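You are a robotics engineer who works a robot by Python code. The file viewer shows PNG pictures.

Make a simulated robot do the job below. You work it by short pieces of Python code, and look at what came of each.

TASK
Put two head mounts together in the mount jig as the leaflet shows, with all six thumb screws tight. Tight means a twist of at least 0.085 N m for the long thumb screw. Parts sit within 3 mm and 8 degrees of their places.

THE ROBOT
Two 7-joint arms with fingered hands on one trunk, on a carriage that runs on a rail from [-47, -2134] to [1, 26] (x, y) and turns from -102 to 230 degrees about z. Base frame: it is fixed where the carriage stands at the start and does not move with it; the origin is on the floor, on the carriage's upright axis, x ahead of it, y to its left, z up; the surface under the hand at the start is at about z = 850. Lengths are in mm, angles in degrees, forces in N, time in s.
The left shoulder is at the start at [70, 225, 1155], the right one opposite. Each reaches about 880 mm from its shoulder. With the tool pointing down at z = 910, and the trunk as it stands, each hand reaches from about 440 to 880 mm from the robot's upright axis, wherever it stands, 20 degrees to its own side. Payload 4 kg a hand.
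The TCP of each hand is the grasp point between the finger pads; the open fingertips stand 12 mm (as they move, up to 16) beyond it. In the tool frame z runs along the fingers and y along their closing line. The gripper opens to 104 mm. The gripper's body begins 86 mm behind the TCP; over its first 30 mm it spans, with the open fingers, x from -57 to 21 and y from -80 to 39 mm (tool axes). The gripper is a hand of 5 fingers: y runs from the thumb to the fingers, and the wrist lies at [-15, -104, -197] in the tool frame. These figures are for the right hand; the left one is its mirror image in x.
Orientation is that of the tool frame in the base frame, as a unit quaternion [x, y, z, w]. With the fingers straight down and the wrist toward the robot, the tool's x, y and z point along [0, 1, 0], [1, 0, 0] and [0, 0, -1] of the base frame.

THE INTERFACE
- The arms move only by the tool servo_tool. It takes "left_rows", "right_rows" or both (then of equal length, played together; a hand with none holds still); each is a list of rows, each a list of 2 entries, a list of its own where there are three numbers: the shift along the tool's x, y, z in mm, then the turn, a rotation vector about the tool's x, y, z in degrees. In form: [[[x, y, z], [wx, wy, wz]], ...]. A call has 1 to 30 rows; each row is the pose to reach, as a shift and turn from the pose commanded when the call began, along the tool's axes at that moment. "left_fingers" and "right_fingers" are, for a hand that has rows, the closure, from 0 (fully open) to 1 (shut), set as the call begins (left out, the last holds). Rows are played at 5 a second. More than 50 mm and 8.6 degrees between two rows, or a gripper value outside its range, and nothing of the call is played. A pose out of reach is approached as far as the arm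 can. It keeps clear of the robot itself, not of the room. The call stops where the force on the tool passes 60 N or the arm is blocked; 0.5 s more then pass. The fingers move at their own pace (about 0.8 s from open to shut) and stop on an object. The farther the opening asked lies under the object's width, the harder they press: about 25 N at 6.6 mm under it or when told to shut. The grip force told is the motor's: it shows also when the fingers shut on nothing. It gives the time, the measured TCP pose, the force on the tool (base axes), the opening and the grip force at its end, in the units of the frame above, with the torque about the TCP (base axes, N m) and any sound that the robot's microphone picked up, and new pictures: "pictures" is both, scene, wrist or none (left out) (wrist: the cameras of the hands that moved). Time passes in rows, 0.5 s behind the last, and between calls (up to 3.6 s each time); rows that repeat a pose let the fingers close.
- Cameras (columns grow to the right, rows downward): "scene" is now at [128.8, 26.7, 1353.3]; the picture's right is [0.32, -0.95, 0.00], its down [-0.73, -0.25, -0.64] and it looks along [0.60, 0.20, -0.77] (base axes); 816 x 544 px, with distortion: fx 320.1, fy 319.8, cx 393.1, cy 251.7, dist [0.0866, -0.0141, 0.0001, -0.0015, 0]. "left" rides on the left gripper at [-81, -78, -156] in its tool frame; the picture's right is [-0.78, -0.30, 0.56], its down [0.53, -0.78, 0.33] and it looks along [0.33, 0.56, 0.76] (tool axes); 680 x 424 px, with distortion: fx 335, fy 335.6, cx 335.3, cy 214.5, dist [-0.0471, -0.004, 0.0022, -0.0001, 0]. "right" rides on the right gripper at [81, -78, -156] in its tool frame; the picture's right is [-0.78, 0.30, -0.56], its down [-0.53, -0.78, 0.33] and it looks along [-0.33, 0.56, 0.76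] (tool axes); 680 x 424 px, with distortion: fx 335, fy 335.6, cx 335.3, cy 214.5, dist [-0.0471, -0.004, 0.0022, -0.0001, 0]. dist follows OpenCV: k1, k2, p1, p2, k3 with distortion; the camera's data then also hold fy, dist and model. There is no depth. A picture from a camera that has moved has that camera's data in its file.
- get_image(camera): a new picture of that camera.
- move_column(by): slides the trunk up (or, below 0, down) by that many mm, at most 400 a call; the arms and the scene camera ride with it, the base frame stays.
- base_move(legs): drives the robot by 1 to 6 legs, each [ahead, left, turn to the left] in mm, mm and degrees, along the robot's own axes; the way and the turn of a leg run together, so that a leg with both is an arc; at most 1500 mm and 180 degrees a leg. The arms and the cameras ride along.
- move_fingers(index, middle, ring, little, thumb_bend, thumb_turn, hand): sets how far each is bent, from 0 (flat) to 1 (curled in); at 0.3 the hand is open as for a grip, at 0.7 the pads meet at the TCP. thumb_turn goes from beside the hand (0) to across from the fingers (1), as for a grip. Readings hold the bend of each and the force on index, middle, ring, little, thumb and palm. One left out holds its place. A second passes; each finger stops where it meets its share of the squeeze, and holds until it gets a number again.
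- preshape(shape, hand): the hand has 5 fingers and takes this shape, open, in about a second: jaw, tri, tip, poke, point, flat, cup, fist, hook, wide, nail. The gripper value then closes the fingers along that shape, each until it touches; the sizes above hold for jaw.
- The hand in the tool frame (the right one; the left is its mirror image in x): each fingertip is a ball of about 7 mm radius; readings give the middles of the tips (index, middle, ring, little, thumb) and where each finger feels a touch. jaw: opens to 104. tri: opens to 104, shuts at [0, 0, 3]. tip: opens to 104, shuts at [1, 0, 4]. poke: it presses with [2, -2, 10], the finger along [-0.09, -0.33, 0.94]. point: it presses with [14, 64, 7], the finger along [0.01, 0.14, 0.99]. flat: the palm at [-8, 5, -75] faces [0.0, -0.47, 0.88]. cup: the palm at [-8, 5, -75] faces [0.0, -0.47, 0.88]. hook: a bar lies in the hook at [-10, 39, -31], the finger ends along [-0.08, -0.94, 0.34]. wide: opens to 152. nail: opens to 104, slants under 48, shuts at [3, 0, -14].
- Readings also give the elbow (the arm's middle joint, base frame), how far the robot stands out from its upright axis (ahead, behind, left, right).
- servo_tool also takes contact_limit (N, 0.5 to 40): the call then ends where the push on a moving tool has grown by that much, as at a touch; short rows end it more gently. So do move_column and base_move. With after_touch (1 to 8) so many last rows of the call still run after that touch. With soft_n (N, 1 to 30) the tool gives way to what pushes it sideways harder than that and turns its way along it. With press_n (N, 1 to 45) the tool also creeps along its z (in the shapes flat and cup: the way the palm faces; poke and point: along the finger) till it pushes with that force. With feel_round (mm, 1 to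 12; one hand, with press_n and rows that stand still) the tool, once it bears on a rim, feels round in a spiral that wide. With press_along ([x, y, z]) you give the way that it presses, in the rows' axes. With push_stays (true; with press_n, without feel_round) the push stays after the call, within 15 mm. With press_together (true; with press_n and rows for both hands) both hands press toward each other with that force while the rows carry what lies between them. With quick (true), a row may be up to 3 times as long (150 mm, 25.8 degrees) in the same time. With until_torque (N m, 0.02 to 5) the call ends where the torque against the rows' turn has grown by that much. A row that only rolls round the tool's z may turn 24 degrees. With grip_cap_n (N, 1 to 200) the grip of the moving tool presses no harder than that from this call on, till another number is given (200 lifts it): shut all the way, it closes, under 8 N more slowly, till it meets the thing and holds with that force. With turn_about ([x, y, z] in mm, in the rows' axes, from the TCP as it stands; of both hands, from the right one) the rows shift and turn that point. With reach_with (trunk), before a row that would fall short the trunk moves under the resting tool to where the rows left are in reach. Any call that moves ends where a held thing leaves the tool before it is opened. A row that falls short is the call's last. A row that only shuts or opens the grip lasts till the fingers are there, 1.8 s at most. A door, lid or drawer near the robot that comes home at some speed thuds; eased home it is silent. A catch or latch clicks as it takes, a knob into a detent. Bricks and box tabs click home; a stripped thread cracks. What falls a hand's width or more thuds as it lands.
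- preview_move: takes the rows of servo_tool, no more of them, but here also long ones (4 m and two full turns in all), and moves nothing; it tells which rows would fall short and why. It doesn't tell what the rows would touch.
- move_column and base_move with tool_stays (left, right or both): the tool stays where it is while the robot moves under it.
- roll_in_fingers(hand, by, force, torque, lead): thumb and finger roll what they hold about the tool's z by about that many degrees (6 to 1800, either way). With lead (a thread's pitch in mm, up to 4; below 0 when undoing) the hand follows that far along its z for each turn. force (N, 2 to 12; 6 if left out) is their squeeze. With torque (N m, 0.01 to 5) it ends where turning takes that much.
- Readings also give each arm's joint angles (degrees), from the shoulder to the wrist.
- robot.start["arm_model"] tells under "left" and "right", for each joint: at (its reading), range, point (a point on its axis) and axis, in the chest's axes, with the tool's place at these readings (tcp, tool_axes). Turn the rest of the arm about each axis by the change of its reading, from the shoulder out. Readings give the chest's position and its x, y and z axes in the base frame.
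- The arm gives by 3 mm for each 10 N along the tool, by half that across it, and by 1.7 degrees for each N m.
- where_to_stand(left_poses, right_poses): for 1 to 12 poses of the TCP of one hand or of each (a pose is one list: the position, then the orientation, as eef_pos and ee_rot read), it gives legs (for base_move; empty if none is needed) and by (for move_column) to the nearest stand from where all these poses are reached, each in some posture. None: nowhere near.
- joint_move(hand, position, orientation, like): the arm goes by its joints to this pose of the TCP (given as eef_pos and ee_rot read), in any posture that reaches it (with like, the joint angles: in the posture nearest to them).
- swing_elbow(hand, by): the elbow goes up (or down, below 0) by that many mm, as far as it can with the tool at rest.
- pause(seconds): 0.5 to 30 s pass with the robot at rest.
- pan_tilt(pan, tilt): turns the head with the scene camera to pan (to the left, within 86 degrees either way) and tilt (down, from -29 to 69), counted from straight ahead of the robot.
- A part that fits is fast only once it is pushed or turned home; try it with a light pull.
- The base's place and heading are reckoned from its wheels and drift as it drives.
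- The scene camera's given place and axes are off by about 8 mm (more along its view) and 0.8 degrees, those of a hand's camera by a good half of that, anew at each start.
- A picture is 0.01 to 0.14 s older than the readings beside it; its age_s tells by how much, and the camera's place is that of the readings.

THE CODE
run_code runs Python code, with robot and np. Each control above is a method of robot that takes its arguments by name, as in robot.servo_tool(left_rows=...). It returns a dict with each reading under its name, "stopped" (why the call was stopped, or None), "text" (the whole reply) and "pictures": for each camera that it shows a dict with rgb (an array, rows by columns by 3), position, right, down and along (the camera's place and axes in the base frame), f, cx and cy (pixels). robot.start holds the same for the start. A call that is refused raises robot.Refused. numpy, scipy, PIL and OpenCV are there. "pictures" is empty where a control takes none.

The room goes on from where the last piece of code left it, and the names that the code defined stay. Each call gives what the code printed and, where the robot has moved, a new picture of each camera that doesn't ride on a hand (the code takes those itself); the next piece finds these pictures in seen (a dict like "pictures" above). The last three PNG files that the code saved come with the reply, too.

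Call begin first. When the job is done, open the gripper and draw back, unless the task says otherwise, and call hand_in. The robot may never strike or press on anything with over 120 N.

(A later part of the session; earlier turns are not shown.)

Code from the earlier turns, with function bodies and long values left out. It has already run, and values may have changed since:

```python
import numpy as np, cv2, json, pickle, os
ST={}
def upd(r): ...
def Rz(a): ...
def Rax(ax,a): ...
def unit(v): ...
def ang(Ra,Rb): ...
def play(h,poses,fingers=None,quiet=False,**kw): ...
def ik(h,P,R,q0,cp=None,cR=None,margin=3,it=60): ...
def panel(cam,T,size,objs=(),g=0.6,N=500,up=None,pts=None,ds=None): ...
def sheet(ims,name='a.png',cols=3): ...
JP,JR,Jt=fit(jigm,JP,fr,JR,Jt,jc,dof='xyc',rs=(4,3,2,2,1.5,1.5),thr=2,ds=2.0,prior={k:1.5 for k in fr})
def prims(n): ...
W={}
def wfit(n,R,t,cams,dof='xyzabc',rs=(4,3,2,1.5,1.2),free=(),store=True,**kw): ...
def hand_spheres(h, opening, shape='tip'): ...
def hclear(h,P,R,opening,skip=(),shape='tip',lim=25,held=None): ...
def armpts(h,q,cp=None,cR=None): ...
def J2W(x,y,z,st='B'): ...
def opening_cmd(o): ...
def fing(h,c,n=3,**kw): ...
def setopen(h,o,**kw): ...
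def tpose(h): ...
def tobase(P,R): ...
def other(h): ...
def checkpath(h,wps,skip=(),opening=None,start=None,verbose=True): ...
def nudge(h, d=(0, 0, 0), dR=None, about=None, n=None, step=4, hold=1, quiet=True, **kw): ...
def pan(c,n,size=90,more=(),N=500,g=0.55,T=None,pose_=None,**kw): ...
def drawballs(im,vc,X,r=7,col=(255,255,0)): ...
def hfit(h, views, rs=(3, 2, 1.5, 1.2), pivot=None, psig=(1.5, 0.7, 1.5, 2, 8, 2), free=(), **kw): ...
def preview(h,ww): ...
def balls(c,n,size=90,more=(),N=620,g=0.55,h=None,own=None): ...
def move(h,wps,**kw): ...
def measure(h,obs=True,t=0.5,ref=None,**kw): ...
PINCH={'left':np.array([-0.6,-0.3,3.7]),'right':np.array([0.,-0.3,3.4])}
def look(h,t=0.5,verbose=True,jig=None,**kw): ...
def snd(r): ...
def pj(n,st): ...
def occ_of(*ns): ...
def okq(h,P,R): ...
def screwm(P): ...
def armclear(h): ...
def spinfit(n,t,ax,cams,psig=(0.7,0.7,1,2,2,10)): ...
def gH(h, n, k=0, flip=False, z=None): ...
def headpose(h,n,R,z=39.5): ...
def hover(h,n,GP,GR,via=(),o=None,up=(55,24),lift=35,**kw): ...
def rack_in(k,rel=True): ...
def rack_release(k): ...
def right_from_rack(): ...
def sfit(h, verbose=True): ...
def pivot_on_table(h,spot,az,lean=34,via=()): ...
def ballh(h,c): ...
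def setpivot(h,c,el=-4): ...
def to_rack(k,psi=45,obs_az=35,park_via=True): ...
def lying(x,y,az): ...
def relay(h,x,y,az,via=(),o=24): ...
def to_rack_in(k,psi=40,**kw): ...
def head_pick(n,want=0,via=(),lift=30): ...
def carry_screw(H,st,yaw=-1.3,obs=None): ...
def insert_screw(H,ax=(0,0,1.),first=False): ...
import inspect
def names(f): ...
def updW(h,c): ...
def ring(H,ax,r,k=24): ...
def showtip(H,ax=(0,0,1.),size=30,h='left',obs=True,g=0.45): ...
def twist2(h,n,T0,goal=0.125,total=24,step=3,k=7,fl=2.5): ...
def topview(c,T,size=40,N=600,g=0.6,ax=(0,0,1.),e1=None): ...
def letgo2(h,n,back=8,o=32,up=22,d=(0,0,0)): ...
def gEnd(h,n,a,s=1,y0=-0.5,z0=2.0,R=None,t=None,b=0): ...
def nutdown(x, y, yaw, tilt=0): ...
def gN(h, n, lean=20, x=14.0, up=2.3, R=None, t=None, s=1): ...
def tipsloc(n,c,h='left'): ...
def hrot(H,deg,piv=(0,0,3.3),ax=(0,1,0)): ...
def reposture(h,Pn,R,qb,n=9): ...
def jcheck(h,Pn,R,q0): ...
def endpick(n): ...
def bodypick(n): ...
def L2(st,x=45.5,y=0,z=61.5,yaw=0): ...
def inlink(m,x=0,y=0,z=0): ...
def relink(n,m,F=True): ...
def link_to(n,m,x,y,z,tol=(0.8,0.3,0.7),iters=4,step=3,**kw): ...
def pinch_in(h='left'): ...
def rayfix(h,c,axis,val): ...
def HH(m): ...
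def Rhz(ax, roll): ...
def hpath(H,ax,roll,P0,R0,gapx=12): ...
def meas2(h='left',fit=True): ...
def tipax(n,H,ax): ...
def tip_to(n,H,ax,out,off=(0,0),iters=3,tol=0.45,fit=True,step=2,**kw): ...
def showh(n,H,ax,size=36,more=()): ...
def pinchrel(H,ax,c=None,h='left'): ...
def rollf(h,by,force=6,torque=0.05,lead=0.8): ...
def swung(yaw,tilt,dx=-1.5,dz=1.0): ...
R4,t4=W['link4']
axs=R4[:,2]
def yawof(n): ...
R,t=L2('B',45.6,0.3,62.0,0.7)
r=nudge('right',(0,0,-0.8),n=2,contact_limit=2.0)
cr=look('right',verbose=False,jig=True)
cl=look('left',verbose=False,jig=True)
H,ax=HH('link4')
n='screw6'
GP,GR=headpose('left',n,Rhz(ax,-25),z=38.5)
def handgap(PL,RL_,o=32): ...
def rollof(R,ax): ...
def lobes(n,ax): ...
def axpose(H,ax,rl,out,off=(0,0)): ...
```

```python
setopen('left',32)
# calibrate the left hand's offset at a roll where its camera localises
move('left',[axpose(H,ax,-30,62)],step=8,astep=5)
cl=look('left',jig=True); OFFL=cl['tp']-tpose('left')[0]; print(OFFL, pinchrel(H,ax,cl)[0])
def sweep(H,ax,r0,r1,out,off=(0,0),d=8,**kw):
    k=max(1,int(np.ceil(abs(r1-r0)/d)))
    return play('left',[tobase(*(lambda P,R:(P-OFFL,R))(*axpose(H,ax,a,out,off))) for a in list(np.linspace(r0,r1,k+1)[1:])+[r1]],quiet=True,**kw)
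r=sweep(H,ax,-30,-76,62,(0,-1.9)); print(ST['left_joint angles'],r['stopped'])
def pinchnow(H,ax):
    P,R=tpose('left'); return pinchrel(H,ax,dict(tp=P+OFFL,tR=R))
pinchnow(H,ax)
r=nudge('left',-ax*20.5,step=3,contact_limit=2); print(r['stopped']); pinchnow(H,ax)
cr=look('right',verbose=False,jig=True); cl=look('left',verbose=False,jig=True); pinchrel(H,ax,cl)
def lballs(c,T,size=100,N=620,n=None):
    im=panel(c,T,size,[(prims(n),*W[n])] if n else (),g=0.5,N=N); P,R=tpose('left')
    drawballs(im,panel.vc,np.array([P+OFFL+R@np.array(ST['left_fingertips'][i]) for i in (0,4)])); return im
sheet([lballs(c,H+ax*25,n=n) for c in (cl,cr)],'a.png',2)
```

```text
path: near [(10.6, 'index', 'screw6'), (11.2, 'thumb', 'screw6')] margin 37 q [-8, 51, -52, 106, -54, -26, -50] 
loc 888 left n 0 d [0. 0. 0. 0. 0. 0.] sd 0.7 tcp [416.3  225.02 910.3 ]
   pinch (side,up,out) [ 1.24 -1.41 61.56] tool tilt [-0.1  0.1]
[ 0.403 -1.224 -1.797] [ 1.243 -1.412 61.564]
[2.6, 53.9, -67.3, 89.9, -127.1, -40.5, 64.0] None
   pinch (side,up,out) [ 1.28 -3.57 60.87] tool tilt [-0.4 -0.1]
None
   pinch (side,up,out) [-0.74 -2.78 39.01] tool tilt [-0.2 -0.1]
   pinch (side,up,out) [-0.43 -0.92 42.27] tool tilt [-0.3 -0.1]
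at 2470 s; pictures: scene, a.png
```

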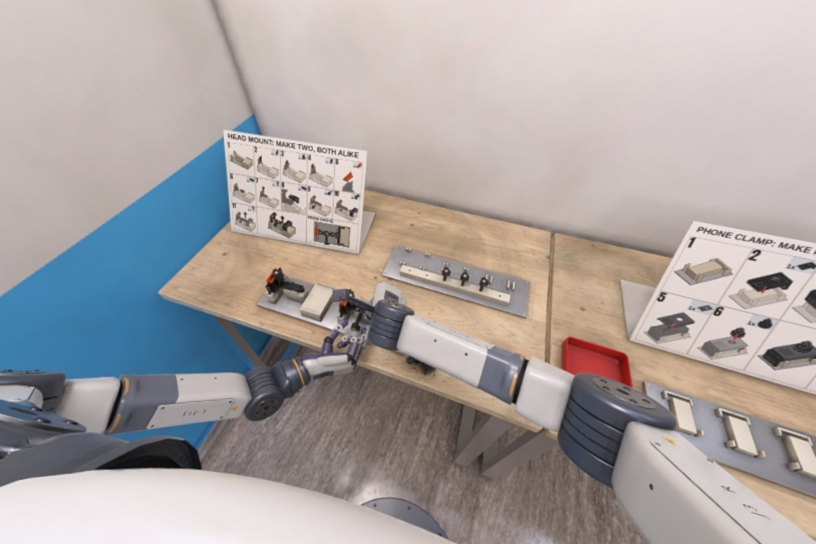

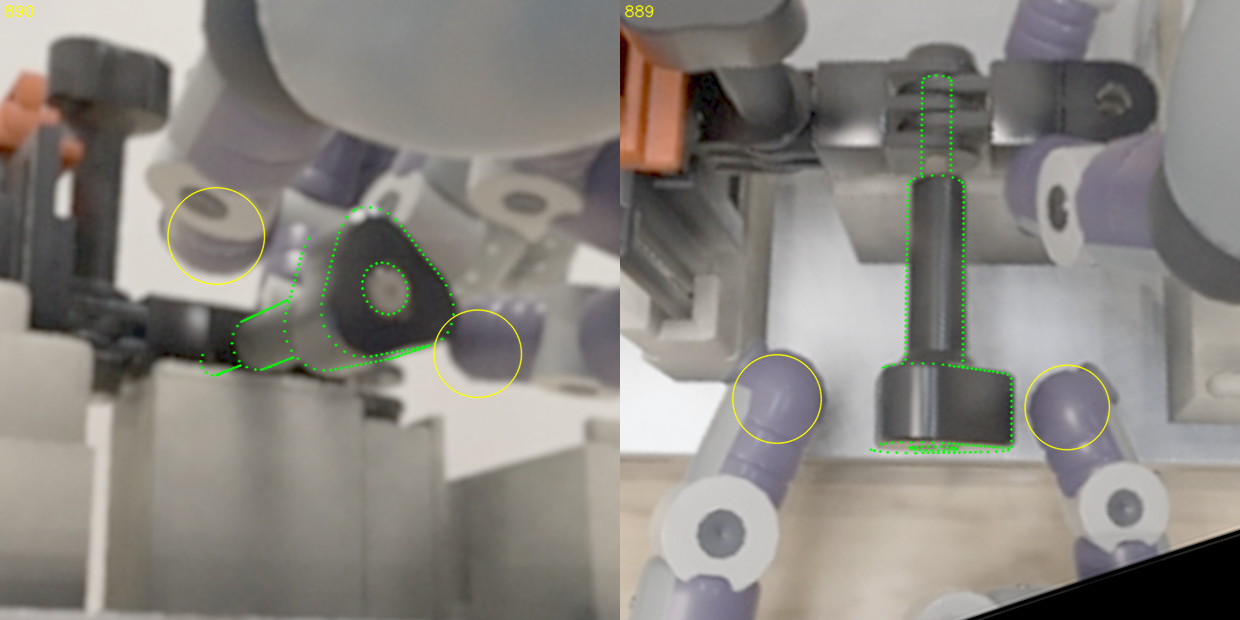

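```python
r=nudge('left',np.array([0,0,-0.6])-ax*1.0,n=2)
r=fing('left',opening_cmd(14),8,grip_cap_n=12); snd(r)
print(ST['left_finger forces'],ST['left_opening'],ST['left_mean force'],ST['left_touch'])
r=nudge('left',(0,0,1.8),n=2,hold=2); print(ST['left_mean force'],ST['right_mean force'])
def turn(h,deg,press=None,d=8,adv=0,**kw):
    k=int(np.ceil(abs(deg)/d)); rows=[[[0,0,adv*f],[0,0,deg*f]] for f in list(np.linspace(0,1,k+1)[1:])+[1]]
    if press: kw['press_n']=press
    r=robot.servo_tool(**{h+'_rows':rows},turn_about=[float(v) for v in PINCH[h]],**kw); upd(r); snd(r)
    print('   turn',deg,r['stopped'],'roll %.0f'%rollof(tpose(h)[1],ax),'F',ST[h+'_wrist_force'],'T',ST[h+'_wrist_torque'],'ff',[ST[h+'_finger forces'][i] for i in (0,4)],'Fr',ST[other(h)+'_wrist_force'])
    return r
r=turn('left',80,press=2.5)
cr=look('right',verbose=False,jig=True); cl=look('left',verbose=False,jig=True); pinchrel(H,ax,cl)
spinfit(n,H+ax*2.7,ax,[cl,cr]); print((W[n][1]-H)@ax, lobes(n,ax))
sheet([pan(c,n,100,more=('link4',),N=620,T=H+ax*15) for c in (cl,cr)],'a.png',2)
```

```text
[5.3, 0.0, 0.0, 0.0, 4.3, 0.1] 19.5 [0.81, -0.86, -0.09] [[-1.3, 10.7, 3.9], None, None, None, [0.3, -11.1, 2.3]]
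[0.67, -0.61, -0.39] [0.18, 0.62, 0.87]
   turn 80 None roll -1 F [-0.3, -6.3, 0.5] T [-0.01, -0.01, -0.01] ff [3.3, 3.3] Fr [-0.3, -0.1, 3.9]
   pinch (side,up,out) [ 1.51  0.41 36.86] tool tilt [-0.4 -0.1]
screw6 score 0.13 shoulder [478.96 226.15 912.29] axis [-0.998  0.062  0.019] lobe az 84.9
2.853449583780346 [(np.float64(-154.7), 'thumb'), (np.float64(-94.7), 'index'), (np.float64(-34.7), 'thumb'), (np.float64(25.3), 'index'), (np.float64(85.3), 'thumb'), (np.float64(145.3), 'index')]
at 2478 s; hardest press of base, trunk or arm so far: 52 N; pictures: scene, a.png
```

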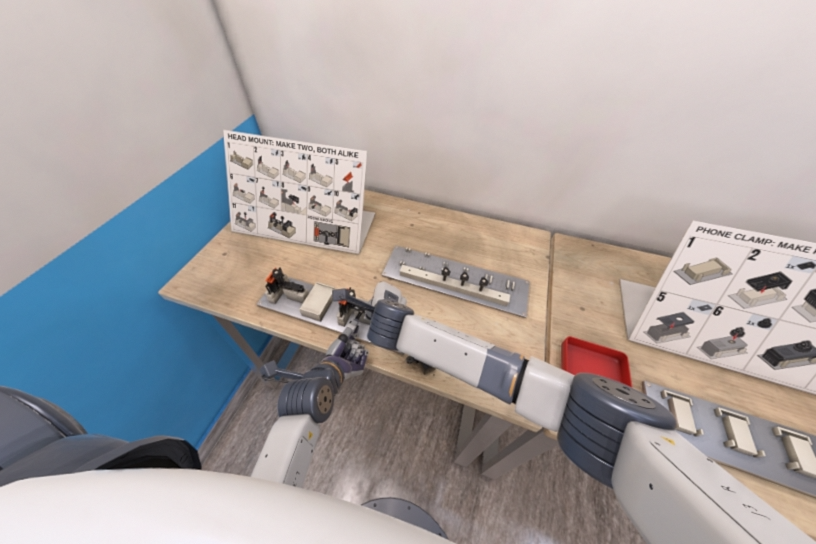

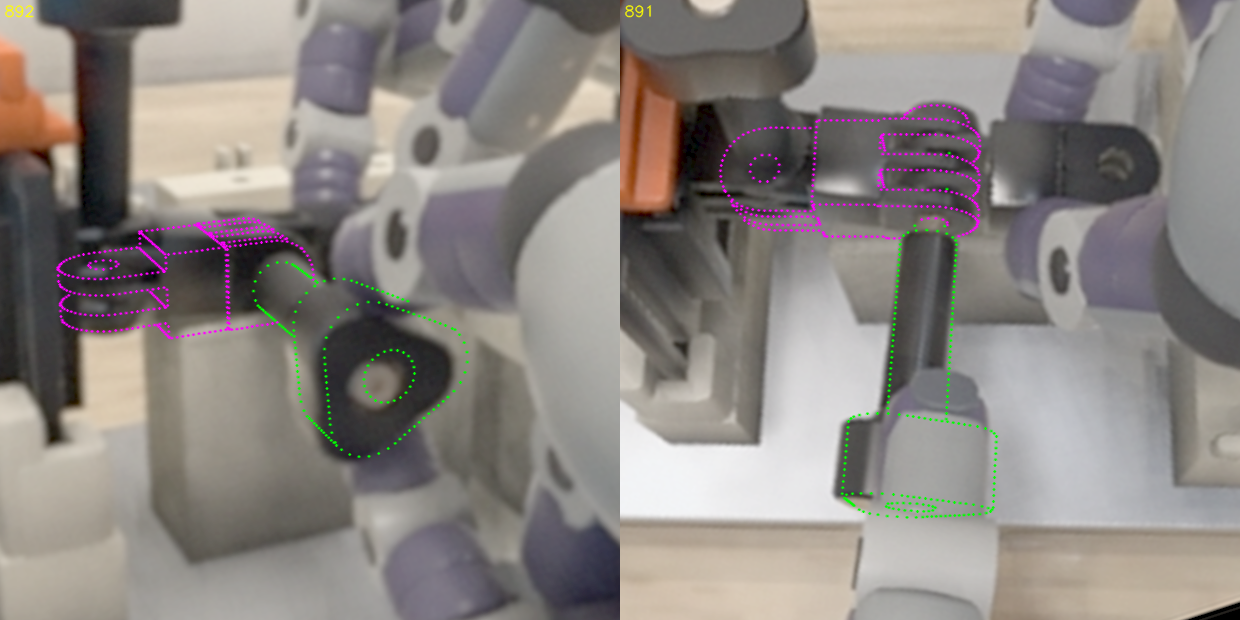

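```python
print(r['text'])
X,rad,nm=armpts('left',ST['left_joint angles'])[:3]
for x,a,b in zip(X,rad,nm): print(x.round(0),a,b)
print(armclear('left'))
```

```text
time: 2476.6
left_eef_pos: [440.0, 226.5, 911.0]
left_ee_rot: [0.497, -0.504, 0.513, -0.486]
left_wrist_force: [-0.3, -6.3, 0.5]
left_wrist_torque: [-0.01, -0.01, -0.01]
left_opening: 16.4
left_grip_force: 6.4
left_shape: tip
left_bend: [0.65, 1.0, 1.0, 1.0, 0.64, 1.0]
left_finger forces: [3.3, 0.0, 0.0, 0.0, 3.3, 0.0]
left_fingertips: [[0.2, 13.4, 4.3], [8.6, -2.5, -57.7], [25.3, -5.8, -65.2], [38.0, -5.8, -70.2], [0.7, -15.6, 2.6]]
left_touch: [[-3.2, 8.8, 4.1], -, -, -, [-1.9, -8.7, 3.2]]
left_joint angles: [-26.5, -9.0, 6.4, 105.8, -164.9, 27.6, -23.7]
left_elbow: [-64.8, 175.1, 1099.4]
left hand out of reach, approached as far as the arm can: row 10 (row 10: the arm would meet the robot's body; short by 0.0 mm and 5.0 degrees)
right_eef_pos: [489.0, 206.6, 918.4]
right_ee_rot: [0.697, 0.69, 0.141, -0.136]
right_wrist_force: [-0.3, -0.1, 3.9]
right_wrist_torque: [0.02, 0.02, -0.02]
right_opening: 13.0
right_grip_force: 12.6
right_shape: tip
right_bend: [0.67, 1.0, 1.0, 1.0, 0.64, 1.0]
right_finger forces: [10.5, 0.0, 0.0, 0.1, 10.9, 0.0]
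right_fingertips: [[1.2, 11.7, 3.5], [-7.3, -1.7, -57.2], [-25.5, -3.4, -65.7], [-37.1, -6.2, -71.5], [0.2, -13.8, 2.4]]
right_touch: [[1.0, 6.9, 4.1], -, -, -, [0.0, -8.7, 2.3]]
right_joint angles: [44.0, -3.3, -88.9, 70.7, 5.3, -56.6, 101.8]
right_elbow: [305.6, -184.2, 1168.1]
left joints allow a turn about the tool's z of: [0.0, -210.0]
trunk travel left (down, up): [-905.0, 35.0]
robot x, y, heading: [3.7, 1.7, -0.0]
stands out: [532.0, 228.0, 287.0, 2357.0]
chest position: [-1.6, -0.6, 1410.9]
chest axes: [[1.0, 0.0, 0.0007], [0.0, 1.0, 0.0005], [-0.0007, -0.0005, 1.0]]
head pan, tilt: [18.7, 50.6]
[  70.  224. 1410.] 55 upper
[  49.  214. 1358.] 55 upper
[  27.  205. 1307.] 55 upper
[   5.  195. 1255.] 55 upper
[ -17.  186. 1204.] 55 upper
[ -38.  176. 1152.] 55 upper
[ -60.  167. 1101.] 68 upper
[ -60.  167. 1101.] 68 fore
[  -9.  175. 1087.] 50 fore
[  41.  184. 1073.] 50 fore
[  92.  193. 1059.] 50 fore
[ 143.  202. 1045.] 50 fore
[ 194.  210. 1030.] 50 fore
[ 245.  219. 1016.] 50 fore
[]
at 2478 s; hardest press of base, trunk or arm so far: 52 N; pictures: none, as the robot has not moved
```

```python
for o in (17,21,26,33):
    r=fing('left',opening_cmd(o),3,grip_cap_n=8); snd(r)
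print(ST['left_mean force'],ST['right_mean force'])
r=robot.swing_elbow(hand='left',by=30); upd(r); snd(r); print(r['stopped'],ST['left_joint angles'],ST['left_elbow'],ST['left_eef_pos'],ST['chest axes'])
print([l for l in r['text'].split('\n') if not l.startswith(('left_','right_'))])
```

```text
[0.08, 0.19, 0.06] [0.28, 0.18, 0.81]
None [-26.3, -10.2, 7.6, 105.8, -163.2, 27.8, -26.8] [-60.4, 168.5, 1102.0] [440.5, 226.4, 910.7] [[1.0, 0.0, 0.0], [0.0, 1.0, 0.0], [0.0, 0.0, 1.0]]
['time: 2482.7', 'left hand out of reach, approached as far as the arm can: row 1', 'the left upper arm leant on something, up to 12 N', 'trunk travel left (down, up): [-905.0, 35.0]', 'robot x, y, heading: [3.7, 1.7, -0.0]', 'stands out: [533.0, 228.0, 289.0, 2356.0]', 'chest position: [0.8, -0.7, 1409.6]', 'chest axes: [[1.0, 0.0, 0.0], [0.0, 1.0, 0.0], [0.0, 0.0, 1.0]]', 'head pan, tilt: [18.7, 50.6]', 'hardest press of base, trunk or arm so far: 52 N']
at 2483 s; hardest press of base, trunk or arm so far: 52 N; pictures: scene
```

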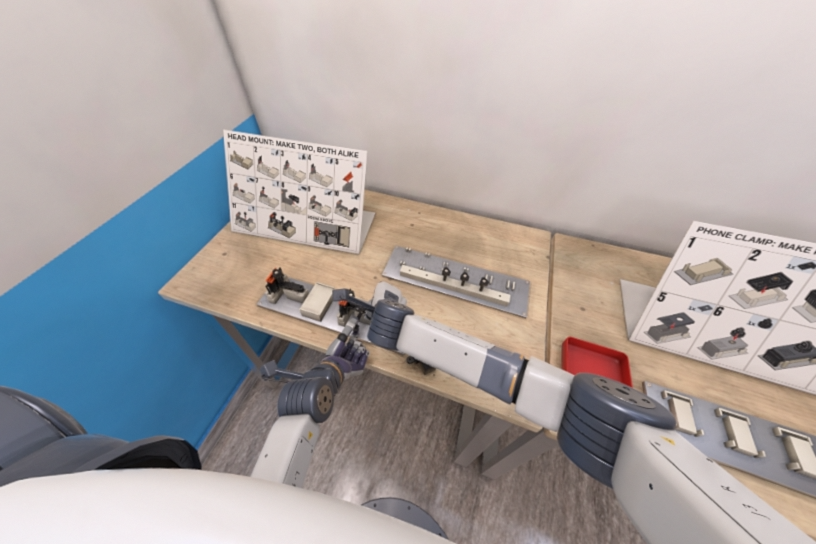

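```python
rows=[[[0,0,0],[0,0,-a]] for a in (6,12,18,24,30,36,42)]
print(robot.preview_move(left_rows=rows)['text'][:400])
q=np.array(ST['left_joint angles'])
P,R=tpose('left')
for a in (6,12,24,42,60):
    o=ik('left',*tobase(P,R@Rax((0,0,1),-a)),q,it=8); q=np.array(o[0]); print(a,q.round(0),armpts('left',q)[0][6].round(0))
```

```text
every row is in reach
left fingertips at the last pose, as now bent (base frame): [[447.0, 211.0, 895.0], [396.0, 224.0, 921.0], [388.0, 215.0, 934.0], [381.0, 208.0, 942.0], [447.0, 243.0, 930.0]]
6 [ -27.   -5.    5.  106. -159.   28.  -20.] [ -65.  198. 1098.]
12 [ -27.    3.    1.  106. -156.   27.  -10.] [ -66.  240. 1098.]
24 [ -26.   18.   -9.  105. -150.   20.   11.] [ -54.  328. 1110.]
42 [ -20.   37.  -25.  100. -145.    2.   38.] [  -8.  423. 1145.]
60 [ -11.   47.  -41.   94. -142.  -18.   60.] [  39.  464. 1170.]
at 2483 s; hardest press of base, trunk or arm so far: 52 N; pictures: scene
```

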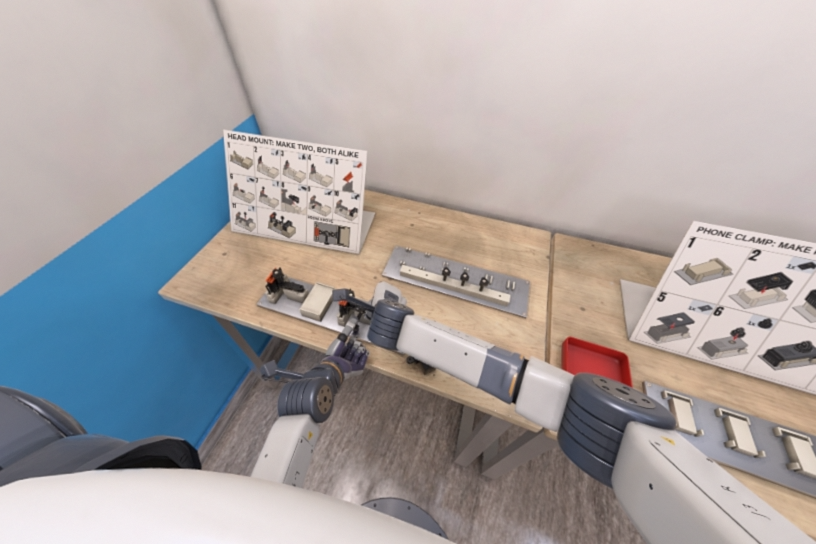

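```python
def notes(r):
    ls=[l for l in r['text'].split('\n') if ('leant' in l or 'reach' in l or 'heard' in l or 'stopped' in l)]
    if ls: print('   !!',ls)
r=robot.servo_tool(left_rows=rows[:3],turn_about=[float(v) for v in PINCH['left']]); upd(r); notes(r); print(ST['left_joint angles'],ST['left_elbow'],ST['left_finger forces'])
r=nudge('left',ax*24,step=5); notes(r); print(ST['left_joint angles'],ST['left_elbow'])
r=robot.servo_tool(left_rows=[[[0,0,0],[0,0,-a]] for a in np.linspace(6,54,9)],turn_about=[float(v) for v in PINCH['left']]); upd(r); notes(r); print(ST['left_joint angles'],ST['left_elbow'])
r=robot.swing_elbow(hand='left',by=60); upd(r); notes(r); print(ST['left_joint angles'],ST['left_elbow'],rollof(tpose('left')[1],ax))
cr=look('right',verbose=False,jig=True); cl=look('left',verbose=False,jig=True); pinchrel(H,ax,cl)
spinfit(n,H+ax*2.9,ax,[cl,cr]); print((W[n][1]-H)@ax, lobes(n,ax))
sheet([pan(c,n,110,more=('link4','screw1'),N=620,T=H+ax*15) for c in (cl,cr)],'a.png',2)
```

```text
!! ['the left upper arm leant on something, up to 12 N']
[-26.5, 3.5, 1.9, 105.6, -146.6, 28.3, -12.2] [-59.5, 245.4, 1098.1] [0.1, 0.0, 0.0, 0.0, 0.1, 0.0]
[-30.7, 4.3, 1.5, 107.8, -145.1, 26.2, -13.3] [-83.4, 250.0, 1106.7]
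[-26.4, 16.2, 0.9, 91.4, -57.8, 38.9, -41.0] [-56.6, 320.1, 1106.8]
[-16.5, 44.2, -35.6, 91.4, 19.1, 27.3, -96.1] [12.2, 453.2, 1164.5] -73.16663300529413
   pinch (side,up,out) [-1.14  0.32 59.15] tool tilt [ 0.1 -0. ]
screw6 score 0.3 shoulder [479.01 225.03 911.54] axis [-0.999  0.028 -0.045] lobe az 91.2
2.772637851495668 [(np.float64(-162.3), 'thumb'), (np.float64(-102.3), 'index'), (np.float64(-42.4), 'thumb'), (np.float64(17.7), 'index'), (np.float64(77.7), 'thumb'), (np.float64(137.6), 'index')]
at 2490 s; hardest press of base, trunk or arm so far: 52 N; pictures: scene, a.png
```

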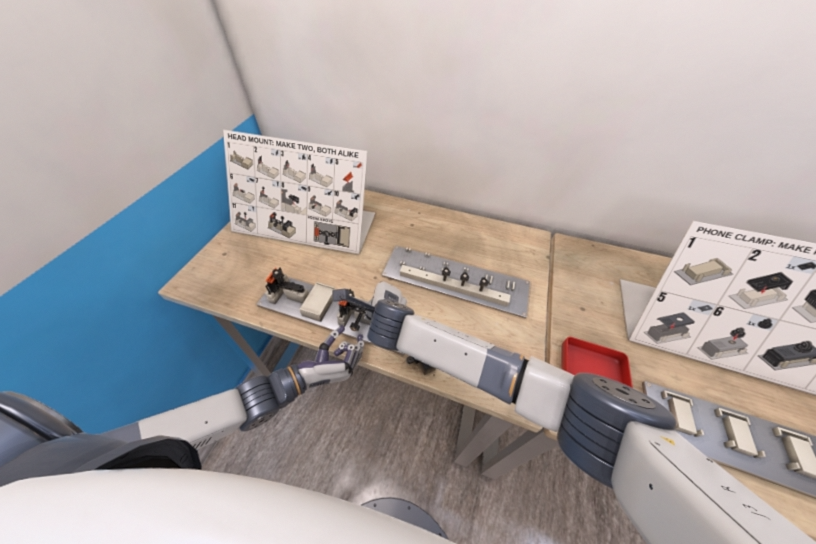

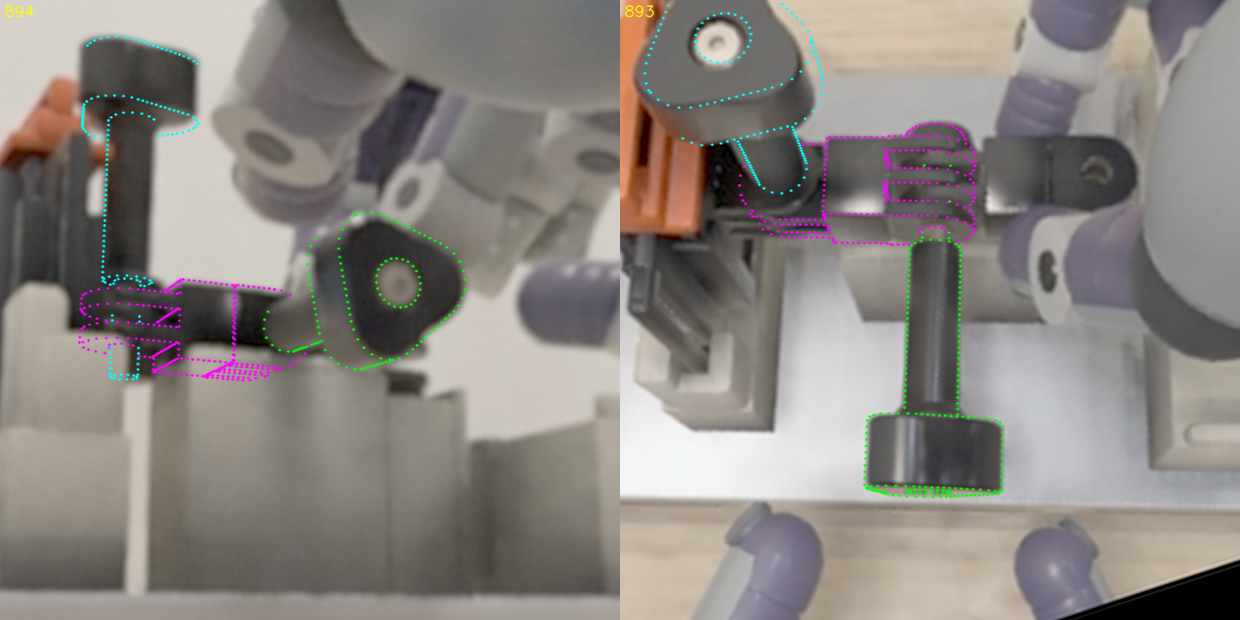

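```python
def centre_on(H,ax,out,off=(0,0),iters=3,tol=0.6,lim=2):
    for i in range(iters+1):
        cl=look('left',verbose=False,jig=True); d,B=pinchrel(H,ax,cl); e=np.array([off[0],off[1],out])-d
        if (np.linalg.norm(e[:2])<tol and abs(e[2])<1.2) or i==iters: return cl
        r=nudge('left',B@e,step=3,contact_limit=lim); notes(r)
        if r['stopped']: return cl
def headrel(n,H,ax,z=38):
    R,t=W[n]; e1=unit(np.cross([0,0,1.],ax)); B=np.c_[e1,np.cross(ax,e1),ax]
    d=B.T@(t+R[:,2]*z-H); print('   head (side,up,out)',d.round(2),'gap %.2f'%((t-H)@ax)); return d
def hcheck(n,H,ax,g0,show=True):
    cr=look('right',verbose=False,jig=True); cl=look('left',verbose=False,jig=True)
    spinfit(n,H+ax*g0,ax,[cl,cr]); d=headrel(n,H,ax); pinchrel(H,ax,cl); print('   ',lobes(n,ax)[:4])
    if show: sheet([pan(c,n,100,more=('link4' if H[1]<330 else 'link3',),N=620,T=H+ax*15) for c in (cl,cr)],'a.png',2)
    measure.c,measure.co=cl,cr
    return d
d=headrel(n,H,ax)
centre_on(H,ax,41,off=(d[0]*0.5,d[1]*0.5))
r=rollf('left',180,torque=0.05); notes(r)
hcheck(n,H,ax,2.4)
```

```text
head (side,up,out) [ 0.5  -2.26 40.73] gap 2.77
   pinch (side,up,out) [-1.07  0.29 59.13] tool tilt [ 0.1 -0. ]
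   pinch (side,up,out) [ 1.88 -0.59 42.73] tool tilt [ 0.1 -0.1]
   pinch (side,up,out) [-0.11 -1.3  39.35] tool tilt [ 0.1 -0.1]
   pinch (side,up,out) [-0.75 -1.12 41.15] tool tilt [ 0.1 -0.1]
time: 2508.7 | left_eef_pos: [437.4, 228.9, 911.3] | left_mean force: [-0.09, 0.0, -0.23] | left_opening: 29.2 | left_joint angles: [-13.2, 43.7, -36.8, 89.6, 18.2, 26.6, -94.1] | fingers rolled: 177.0 | strokes: 5
screw6 score 0.28 shoulder [479.24 225.61 911.9 ] axis [-0.997  0.041 -0.062] lobe az 89.4
   head (side,up,out) [-0.58 -2.51 40.48] gap 2.56
   pinch (side,up,out) [-0.62 -1.15 41.01] tool tilt [ 0.1 -0.1]
    [(np.float64(-123.8), 'index'), (np.float64(-63.9), 'thumb'), (np.float64(-3.9), 'index'), (np.float64(56.2), 'thumb')]
at 2510 s; hardest press of base, trunk or arm so far: 52 N; pictures: scene, a.png
```

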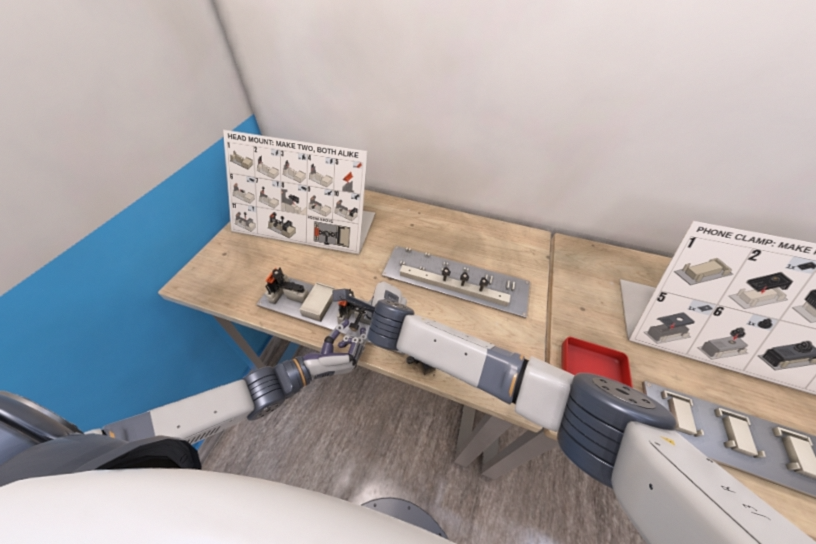

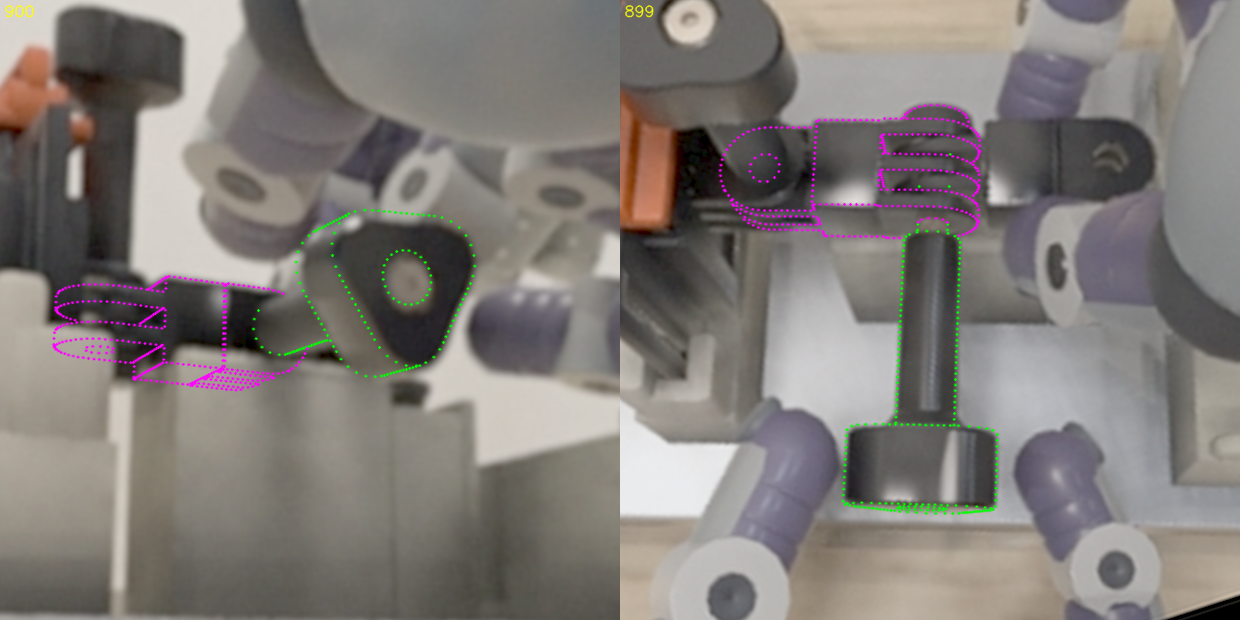

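```python
g=2.5
for k in range(2):
    r=rollf('left',360,torque=0.05); notes(r)
    d=hcheck(n,H,ax,g-0.6); g=(W[n][1]-H)@ax
    if r['stopped'] or abs(d[0])>3 or abs(d[1]+1)>3.5: break
```

```text
time: 2532.3 | left_eef_pos: [438.9, 227.4, 909.9] | left_mean force: [0.1, 0.08, 0.32] | left_opening: 24.5 | left_joint angles: [-12.9, 43.6, -36.9, 89.3, 18.1, 26.6, -94.0] | fingers rolled: 361.0 | strokes: 10
screw6 score 0.25 shoulder [480.92 225.28 912.05] axis [-1.     0.018 -0.025] lobe az 89.7
   head (side,up,out) [ 0.6  -0.98 38.86] gap 0.87
   pinch (side,up,out) [-0.49 -1.62 39.22] tool tilt [ 0.1 -0.1]
    [(np.float64(-124.4), 'index'), (np.float64(-64.4), 'thumb'), (np.float64(-4.4), 'index'), (np.float64(55.6), 'thumb')]
time: 2555.8 | left_eef_pos: [439.4, 227.3, 910.3] | left_mean force: [0.44, -0.22, 0.23] | left_opening: 28.6 | left_joint angles: [-12.9, 43.6, -36.9, 89.4, 18.1, 26.5, -94.0] | fingers rolled: 359.0 | strokes: 10
screw6 score 0.26 shoulder [481.58 225.53 911.86] axis [-0.999  0.038 -0.027] lobe az 88.2
   head (side,up,out) [-0.44 -1.26 38.2 ] gap 0.21
   pinch (side,up,out) [-0.27 -1.12 38.44] tool tilt [ 0.1 -0. ]
    [(np.float64(-134.8), 'index'), (np.float64(-74.9), 'thumb'), (np.float64(-14.9), 'index'), (np.float64(45.2), 'thumb')]
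at 2557 s; hardest press of base, trunk or arm so far: 52 N; pictures: scene, a.png
```

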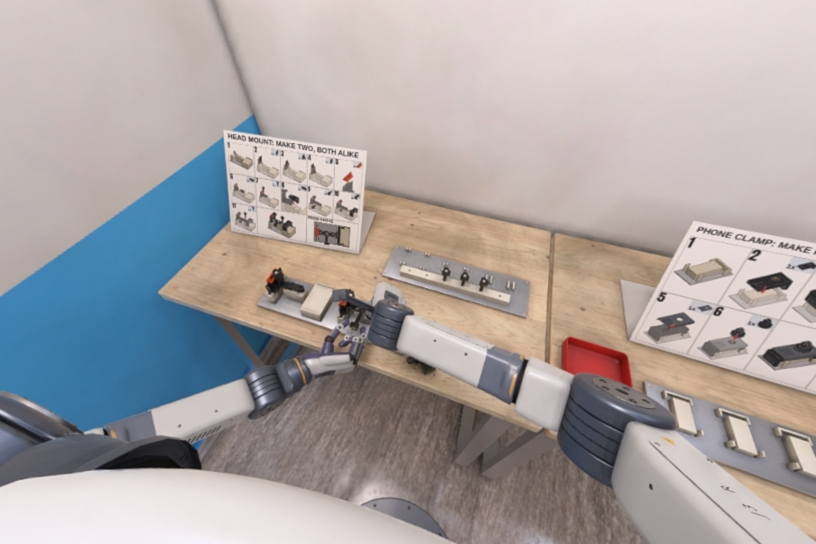

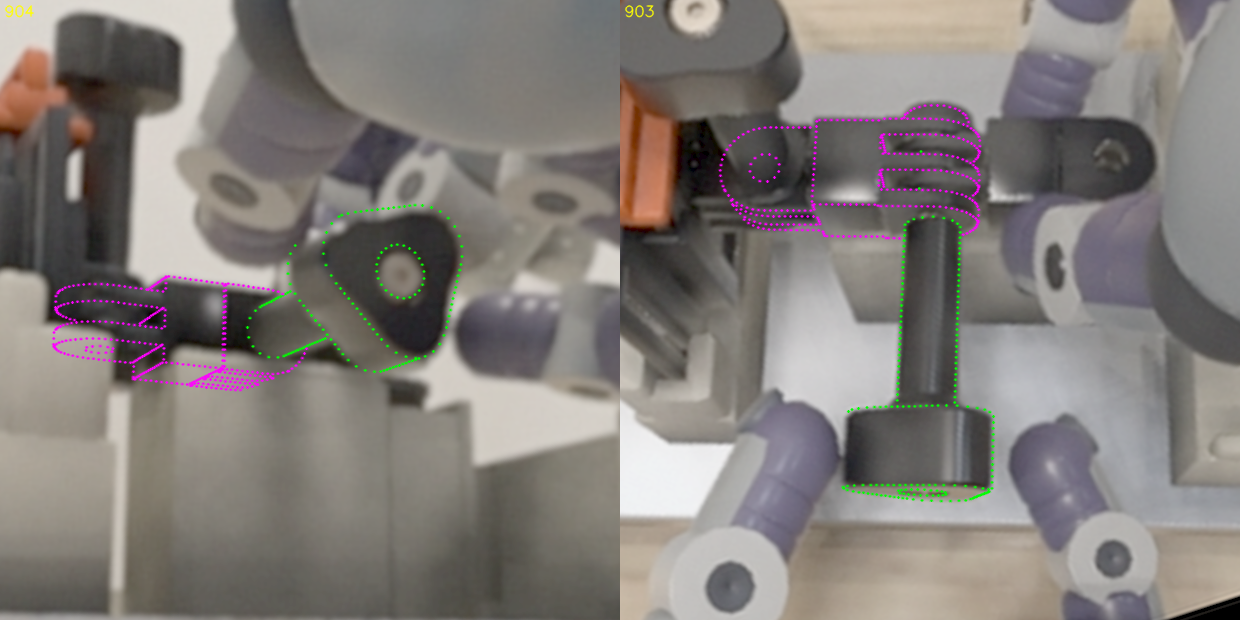

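```python
r=rollf('left',240,torque=0.05); notes(r)
d=hcheck(n,H,ax,0.0)
```

```text
time: 2574.3 | left_eef_pos: [440.3, 227.4, 911.3] | left_mean force: [-0.33, 0.16, 0.34] | left_opening: 27.9 | left_joint angles: [-12.7, 43.6, -37.0, 89.3, 18.1, 26.5, -93.9] | fingers rolled: 240.0 | strokes: 7
screw6 score 0.27 shoulder [481.73 225.82 911.95] axis [-0.999  0.043 -0.029] lobe az 87.0
   head (side,up,out) [-0.92 -1.25 38.06] gap 0.08
   pinch (side,up,out) [-0.47 -1.37 37.71] tool tilt [ 0.1 -0.1]
    [(np.float64(-168.9), 'index'), (np.float64(-108.9), 'thumb'), (np.float64(-48.9), 'index'), (np.float64(11.1), 'thumb')]
at 2575 s; hardest press of base, trunk or arm so far: 52 N; pictures: scene, a.png
```

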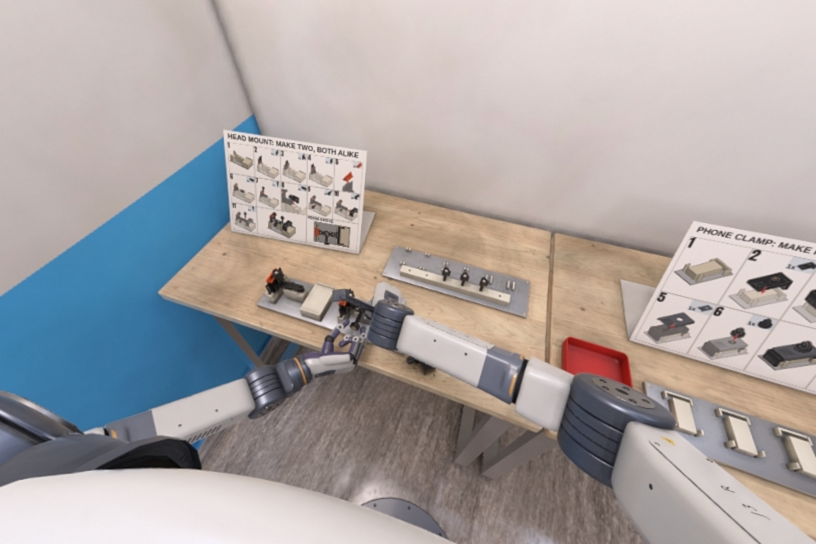

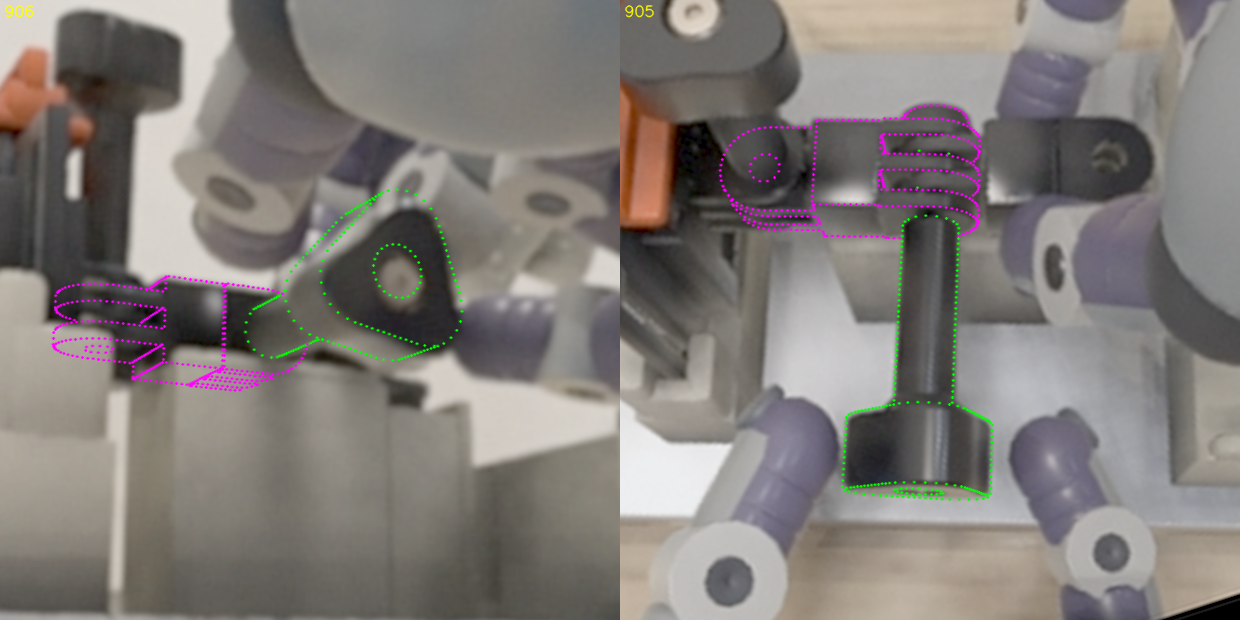

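```python
r=rollf('left',120,torque=0.05); notes(r)
d=hcheck(n,H,ax,0.0)
```

```text
time: 2580.4 | left_eef_pos: [440.4, 227.5, 911.3] | left_mean force: [-0.2, -0.49, 0.2] | left_opening: 22.7 | left_joint angles: [-12.7, 43.6, -37.0, 89.3, 18.1, 26.5, -93.9] | fingers rolled: 43.0 | strokes: 1 | stopped: the twist at the wrist rose to the torque asked for
   !! ['stopped: the twist at the wrist rose to the torque asked for']
screw6 score 0.25 shoulder [481.82 225.85 912.13] axis [-0.999  0.037 -0.018] lobe az 87.9
   head (side,up,out) [-0.71 -0.62 37.98] gap -0.01
   pinch (side,up,out) [-0.49 -1.38 37.67] tool tilt [ 0.1 -0.1]
    [(np.float64(-150.0), 'index'), (np.float64(-90.0), 'thumb'), (np.float64(-30.0), 'index'), (np.float64(30.0), 'thumb')]
at 2581 s; hardest press of base, trunk or arm so far: 52 N; pictures: scene, a.png
```

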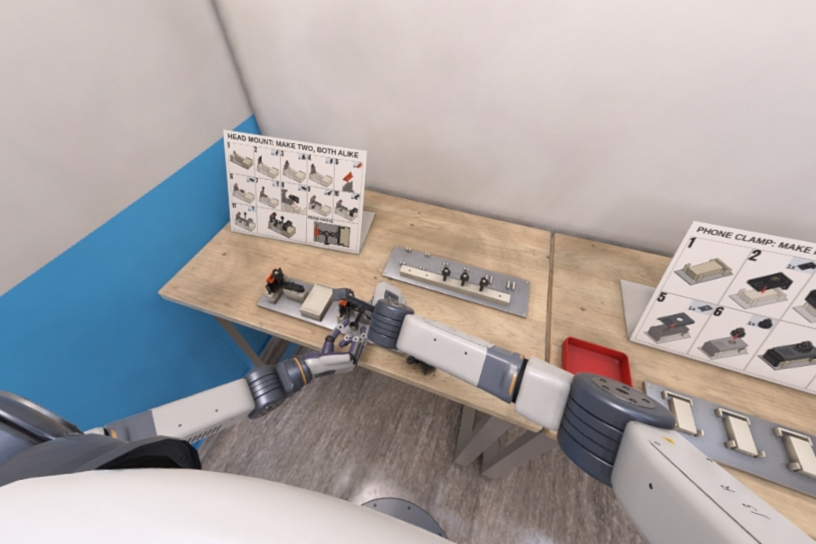

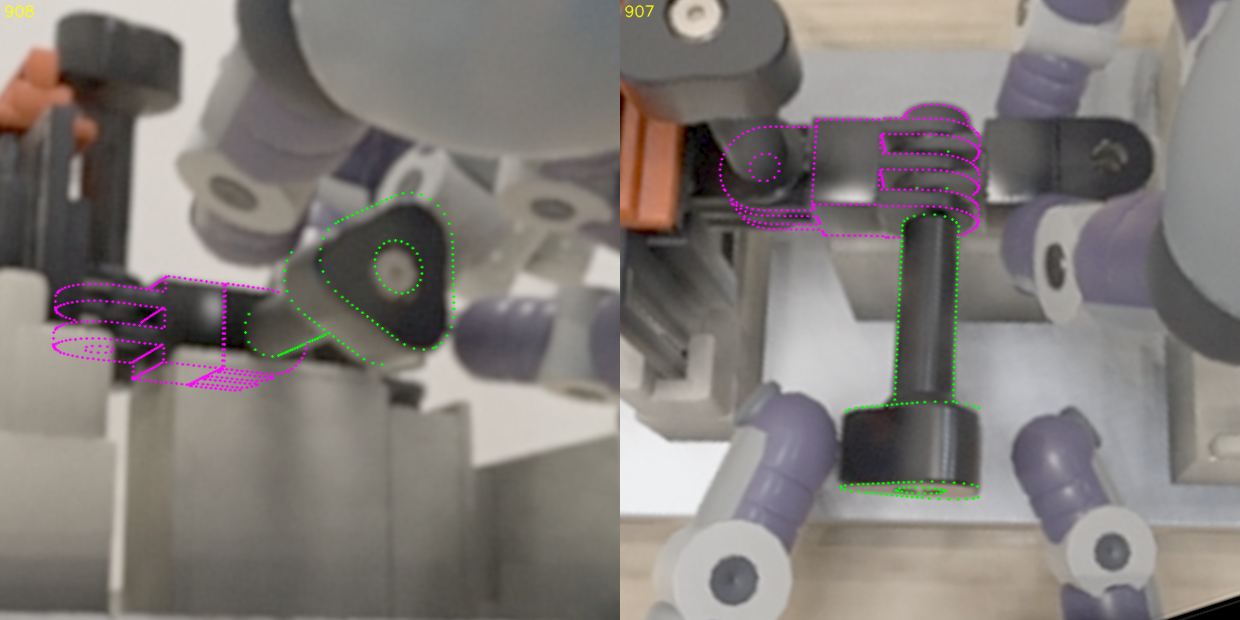

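```python
cl=measure.c; OFFL=cl['tp']-tpose('left')[0]
def firmpose(n,ax,rho,who,z=38.5,lead=14,sh=1.5):
    R,t=W[n]; hd=t+R[:,2]*z
    G=Rhz(ax,rho-lead)
    return hd+G[:,0]*(sh if who=='index' else -sh)-G@PINCH['left'],G
def enc_to(P,R,iters=3,tol=0.6):
    for i in range(iters):
        p,Rr=tpose('left'); e=P-(p+OFFL); print('   enc err',e.round(2),round(ang(Rr,R),1) if True else '')
        if np.linalg.norm(e)<tol: break
        r=nudge('left',e,R@Rr.T,about=p,step=3); notes(r)
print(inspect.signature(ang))
setopen('left',33)
GP,GR=firmpose(n,ax,-90,'thumb')
print(preview('left',[(GP-OFFL,GR)])[1].split('\n')[0], hclear('left',GP,GR,33,skip=(n,))[:2], handgap(GP,GR))
r=turn('left',-31); notes(r); print(ST['left_joint angles'],ST['left_elbow'])
```

```text
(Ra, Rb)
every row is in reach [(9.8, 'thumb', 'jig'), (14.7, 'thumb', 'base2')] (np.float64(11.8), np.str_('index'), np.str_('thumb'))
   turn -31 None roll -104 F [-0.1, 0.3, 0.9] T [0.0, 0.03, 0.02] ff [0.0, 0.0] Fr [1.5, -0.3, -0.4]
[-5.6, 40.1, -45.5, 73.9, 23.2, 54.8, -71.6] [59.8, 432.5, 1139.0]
at 2584 s; hardest press of base, trunk or arm so far: 52 N; pictures: scene
```

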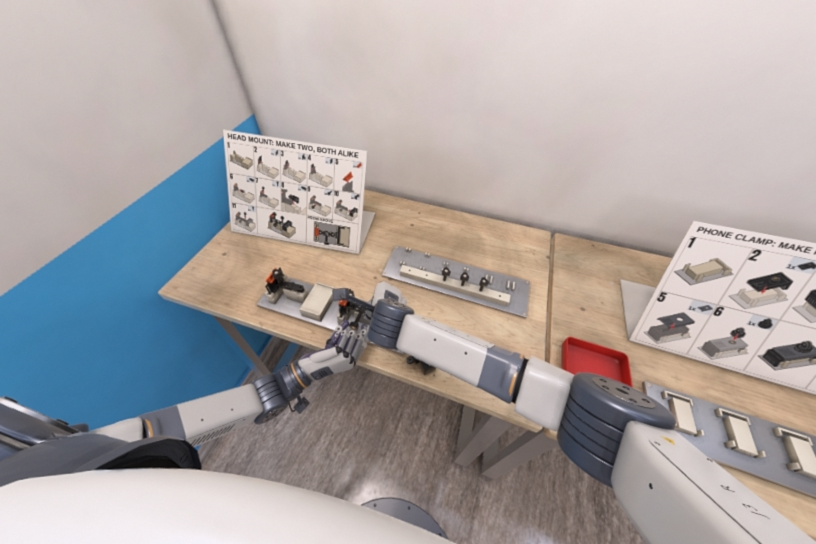

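```python
enc_to(GP,GR)
cr=look('right',verbose=False,jig=True); cl=look('left',verbose=False,jig=True); pinchrel(H,ax,cl); pinchnow(H,ax); print(JR.T@(cl['tp']-GP))
sheet([balls(cl,n,80,N=620),lballs(cr,H+ax*25,n=n)],'a.png',2)
```

```text
enc err [-1.51 -0.89 -0.64] 0.4
   enc err [-0.91  2.21  1.36] 0.5
   enc err [ 0.29 -1.19 -0.54] 0.2
   pinch (side,up,out) [-0.77 -1.91 39.79] tool tilt [ 0.1 -0.1]
   pinch (side,up,out) [-0.52 -2.75 39.48] tool tilt [ 0.1 -0.1]
[-0.421 -1.307  0.171]
at 2586 s; hardest press of base, trunk or arm so far: 52 N; pictures: scene, a.png
```

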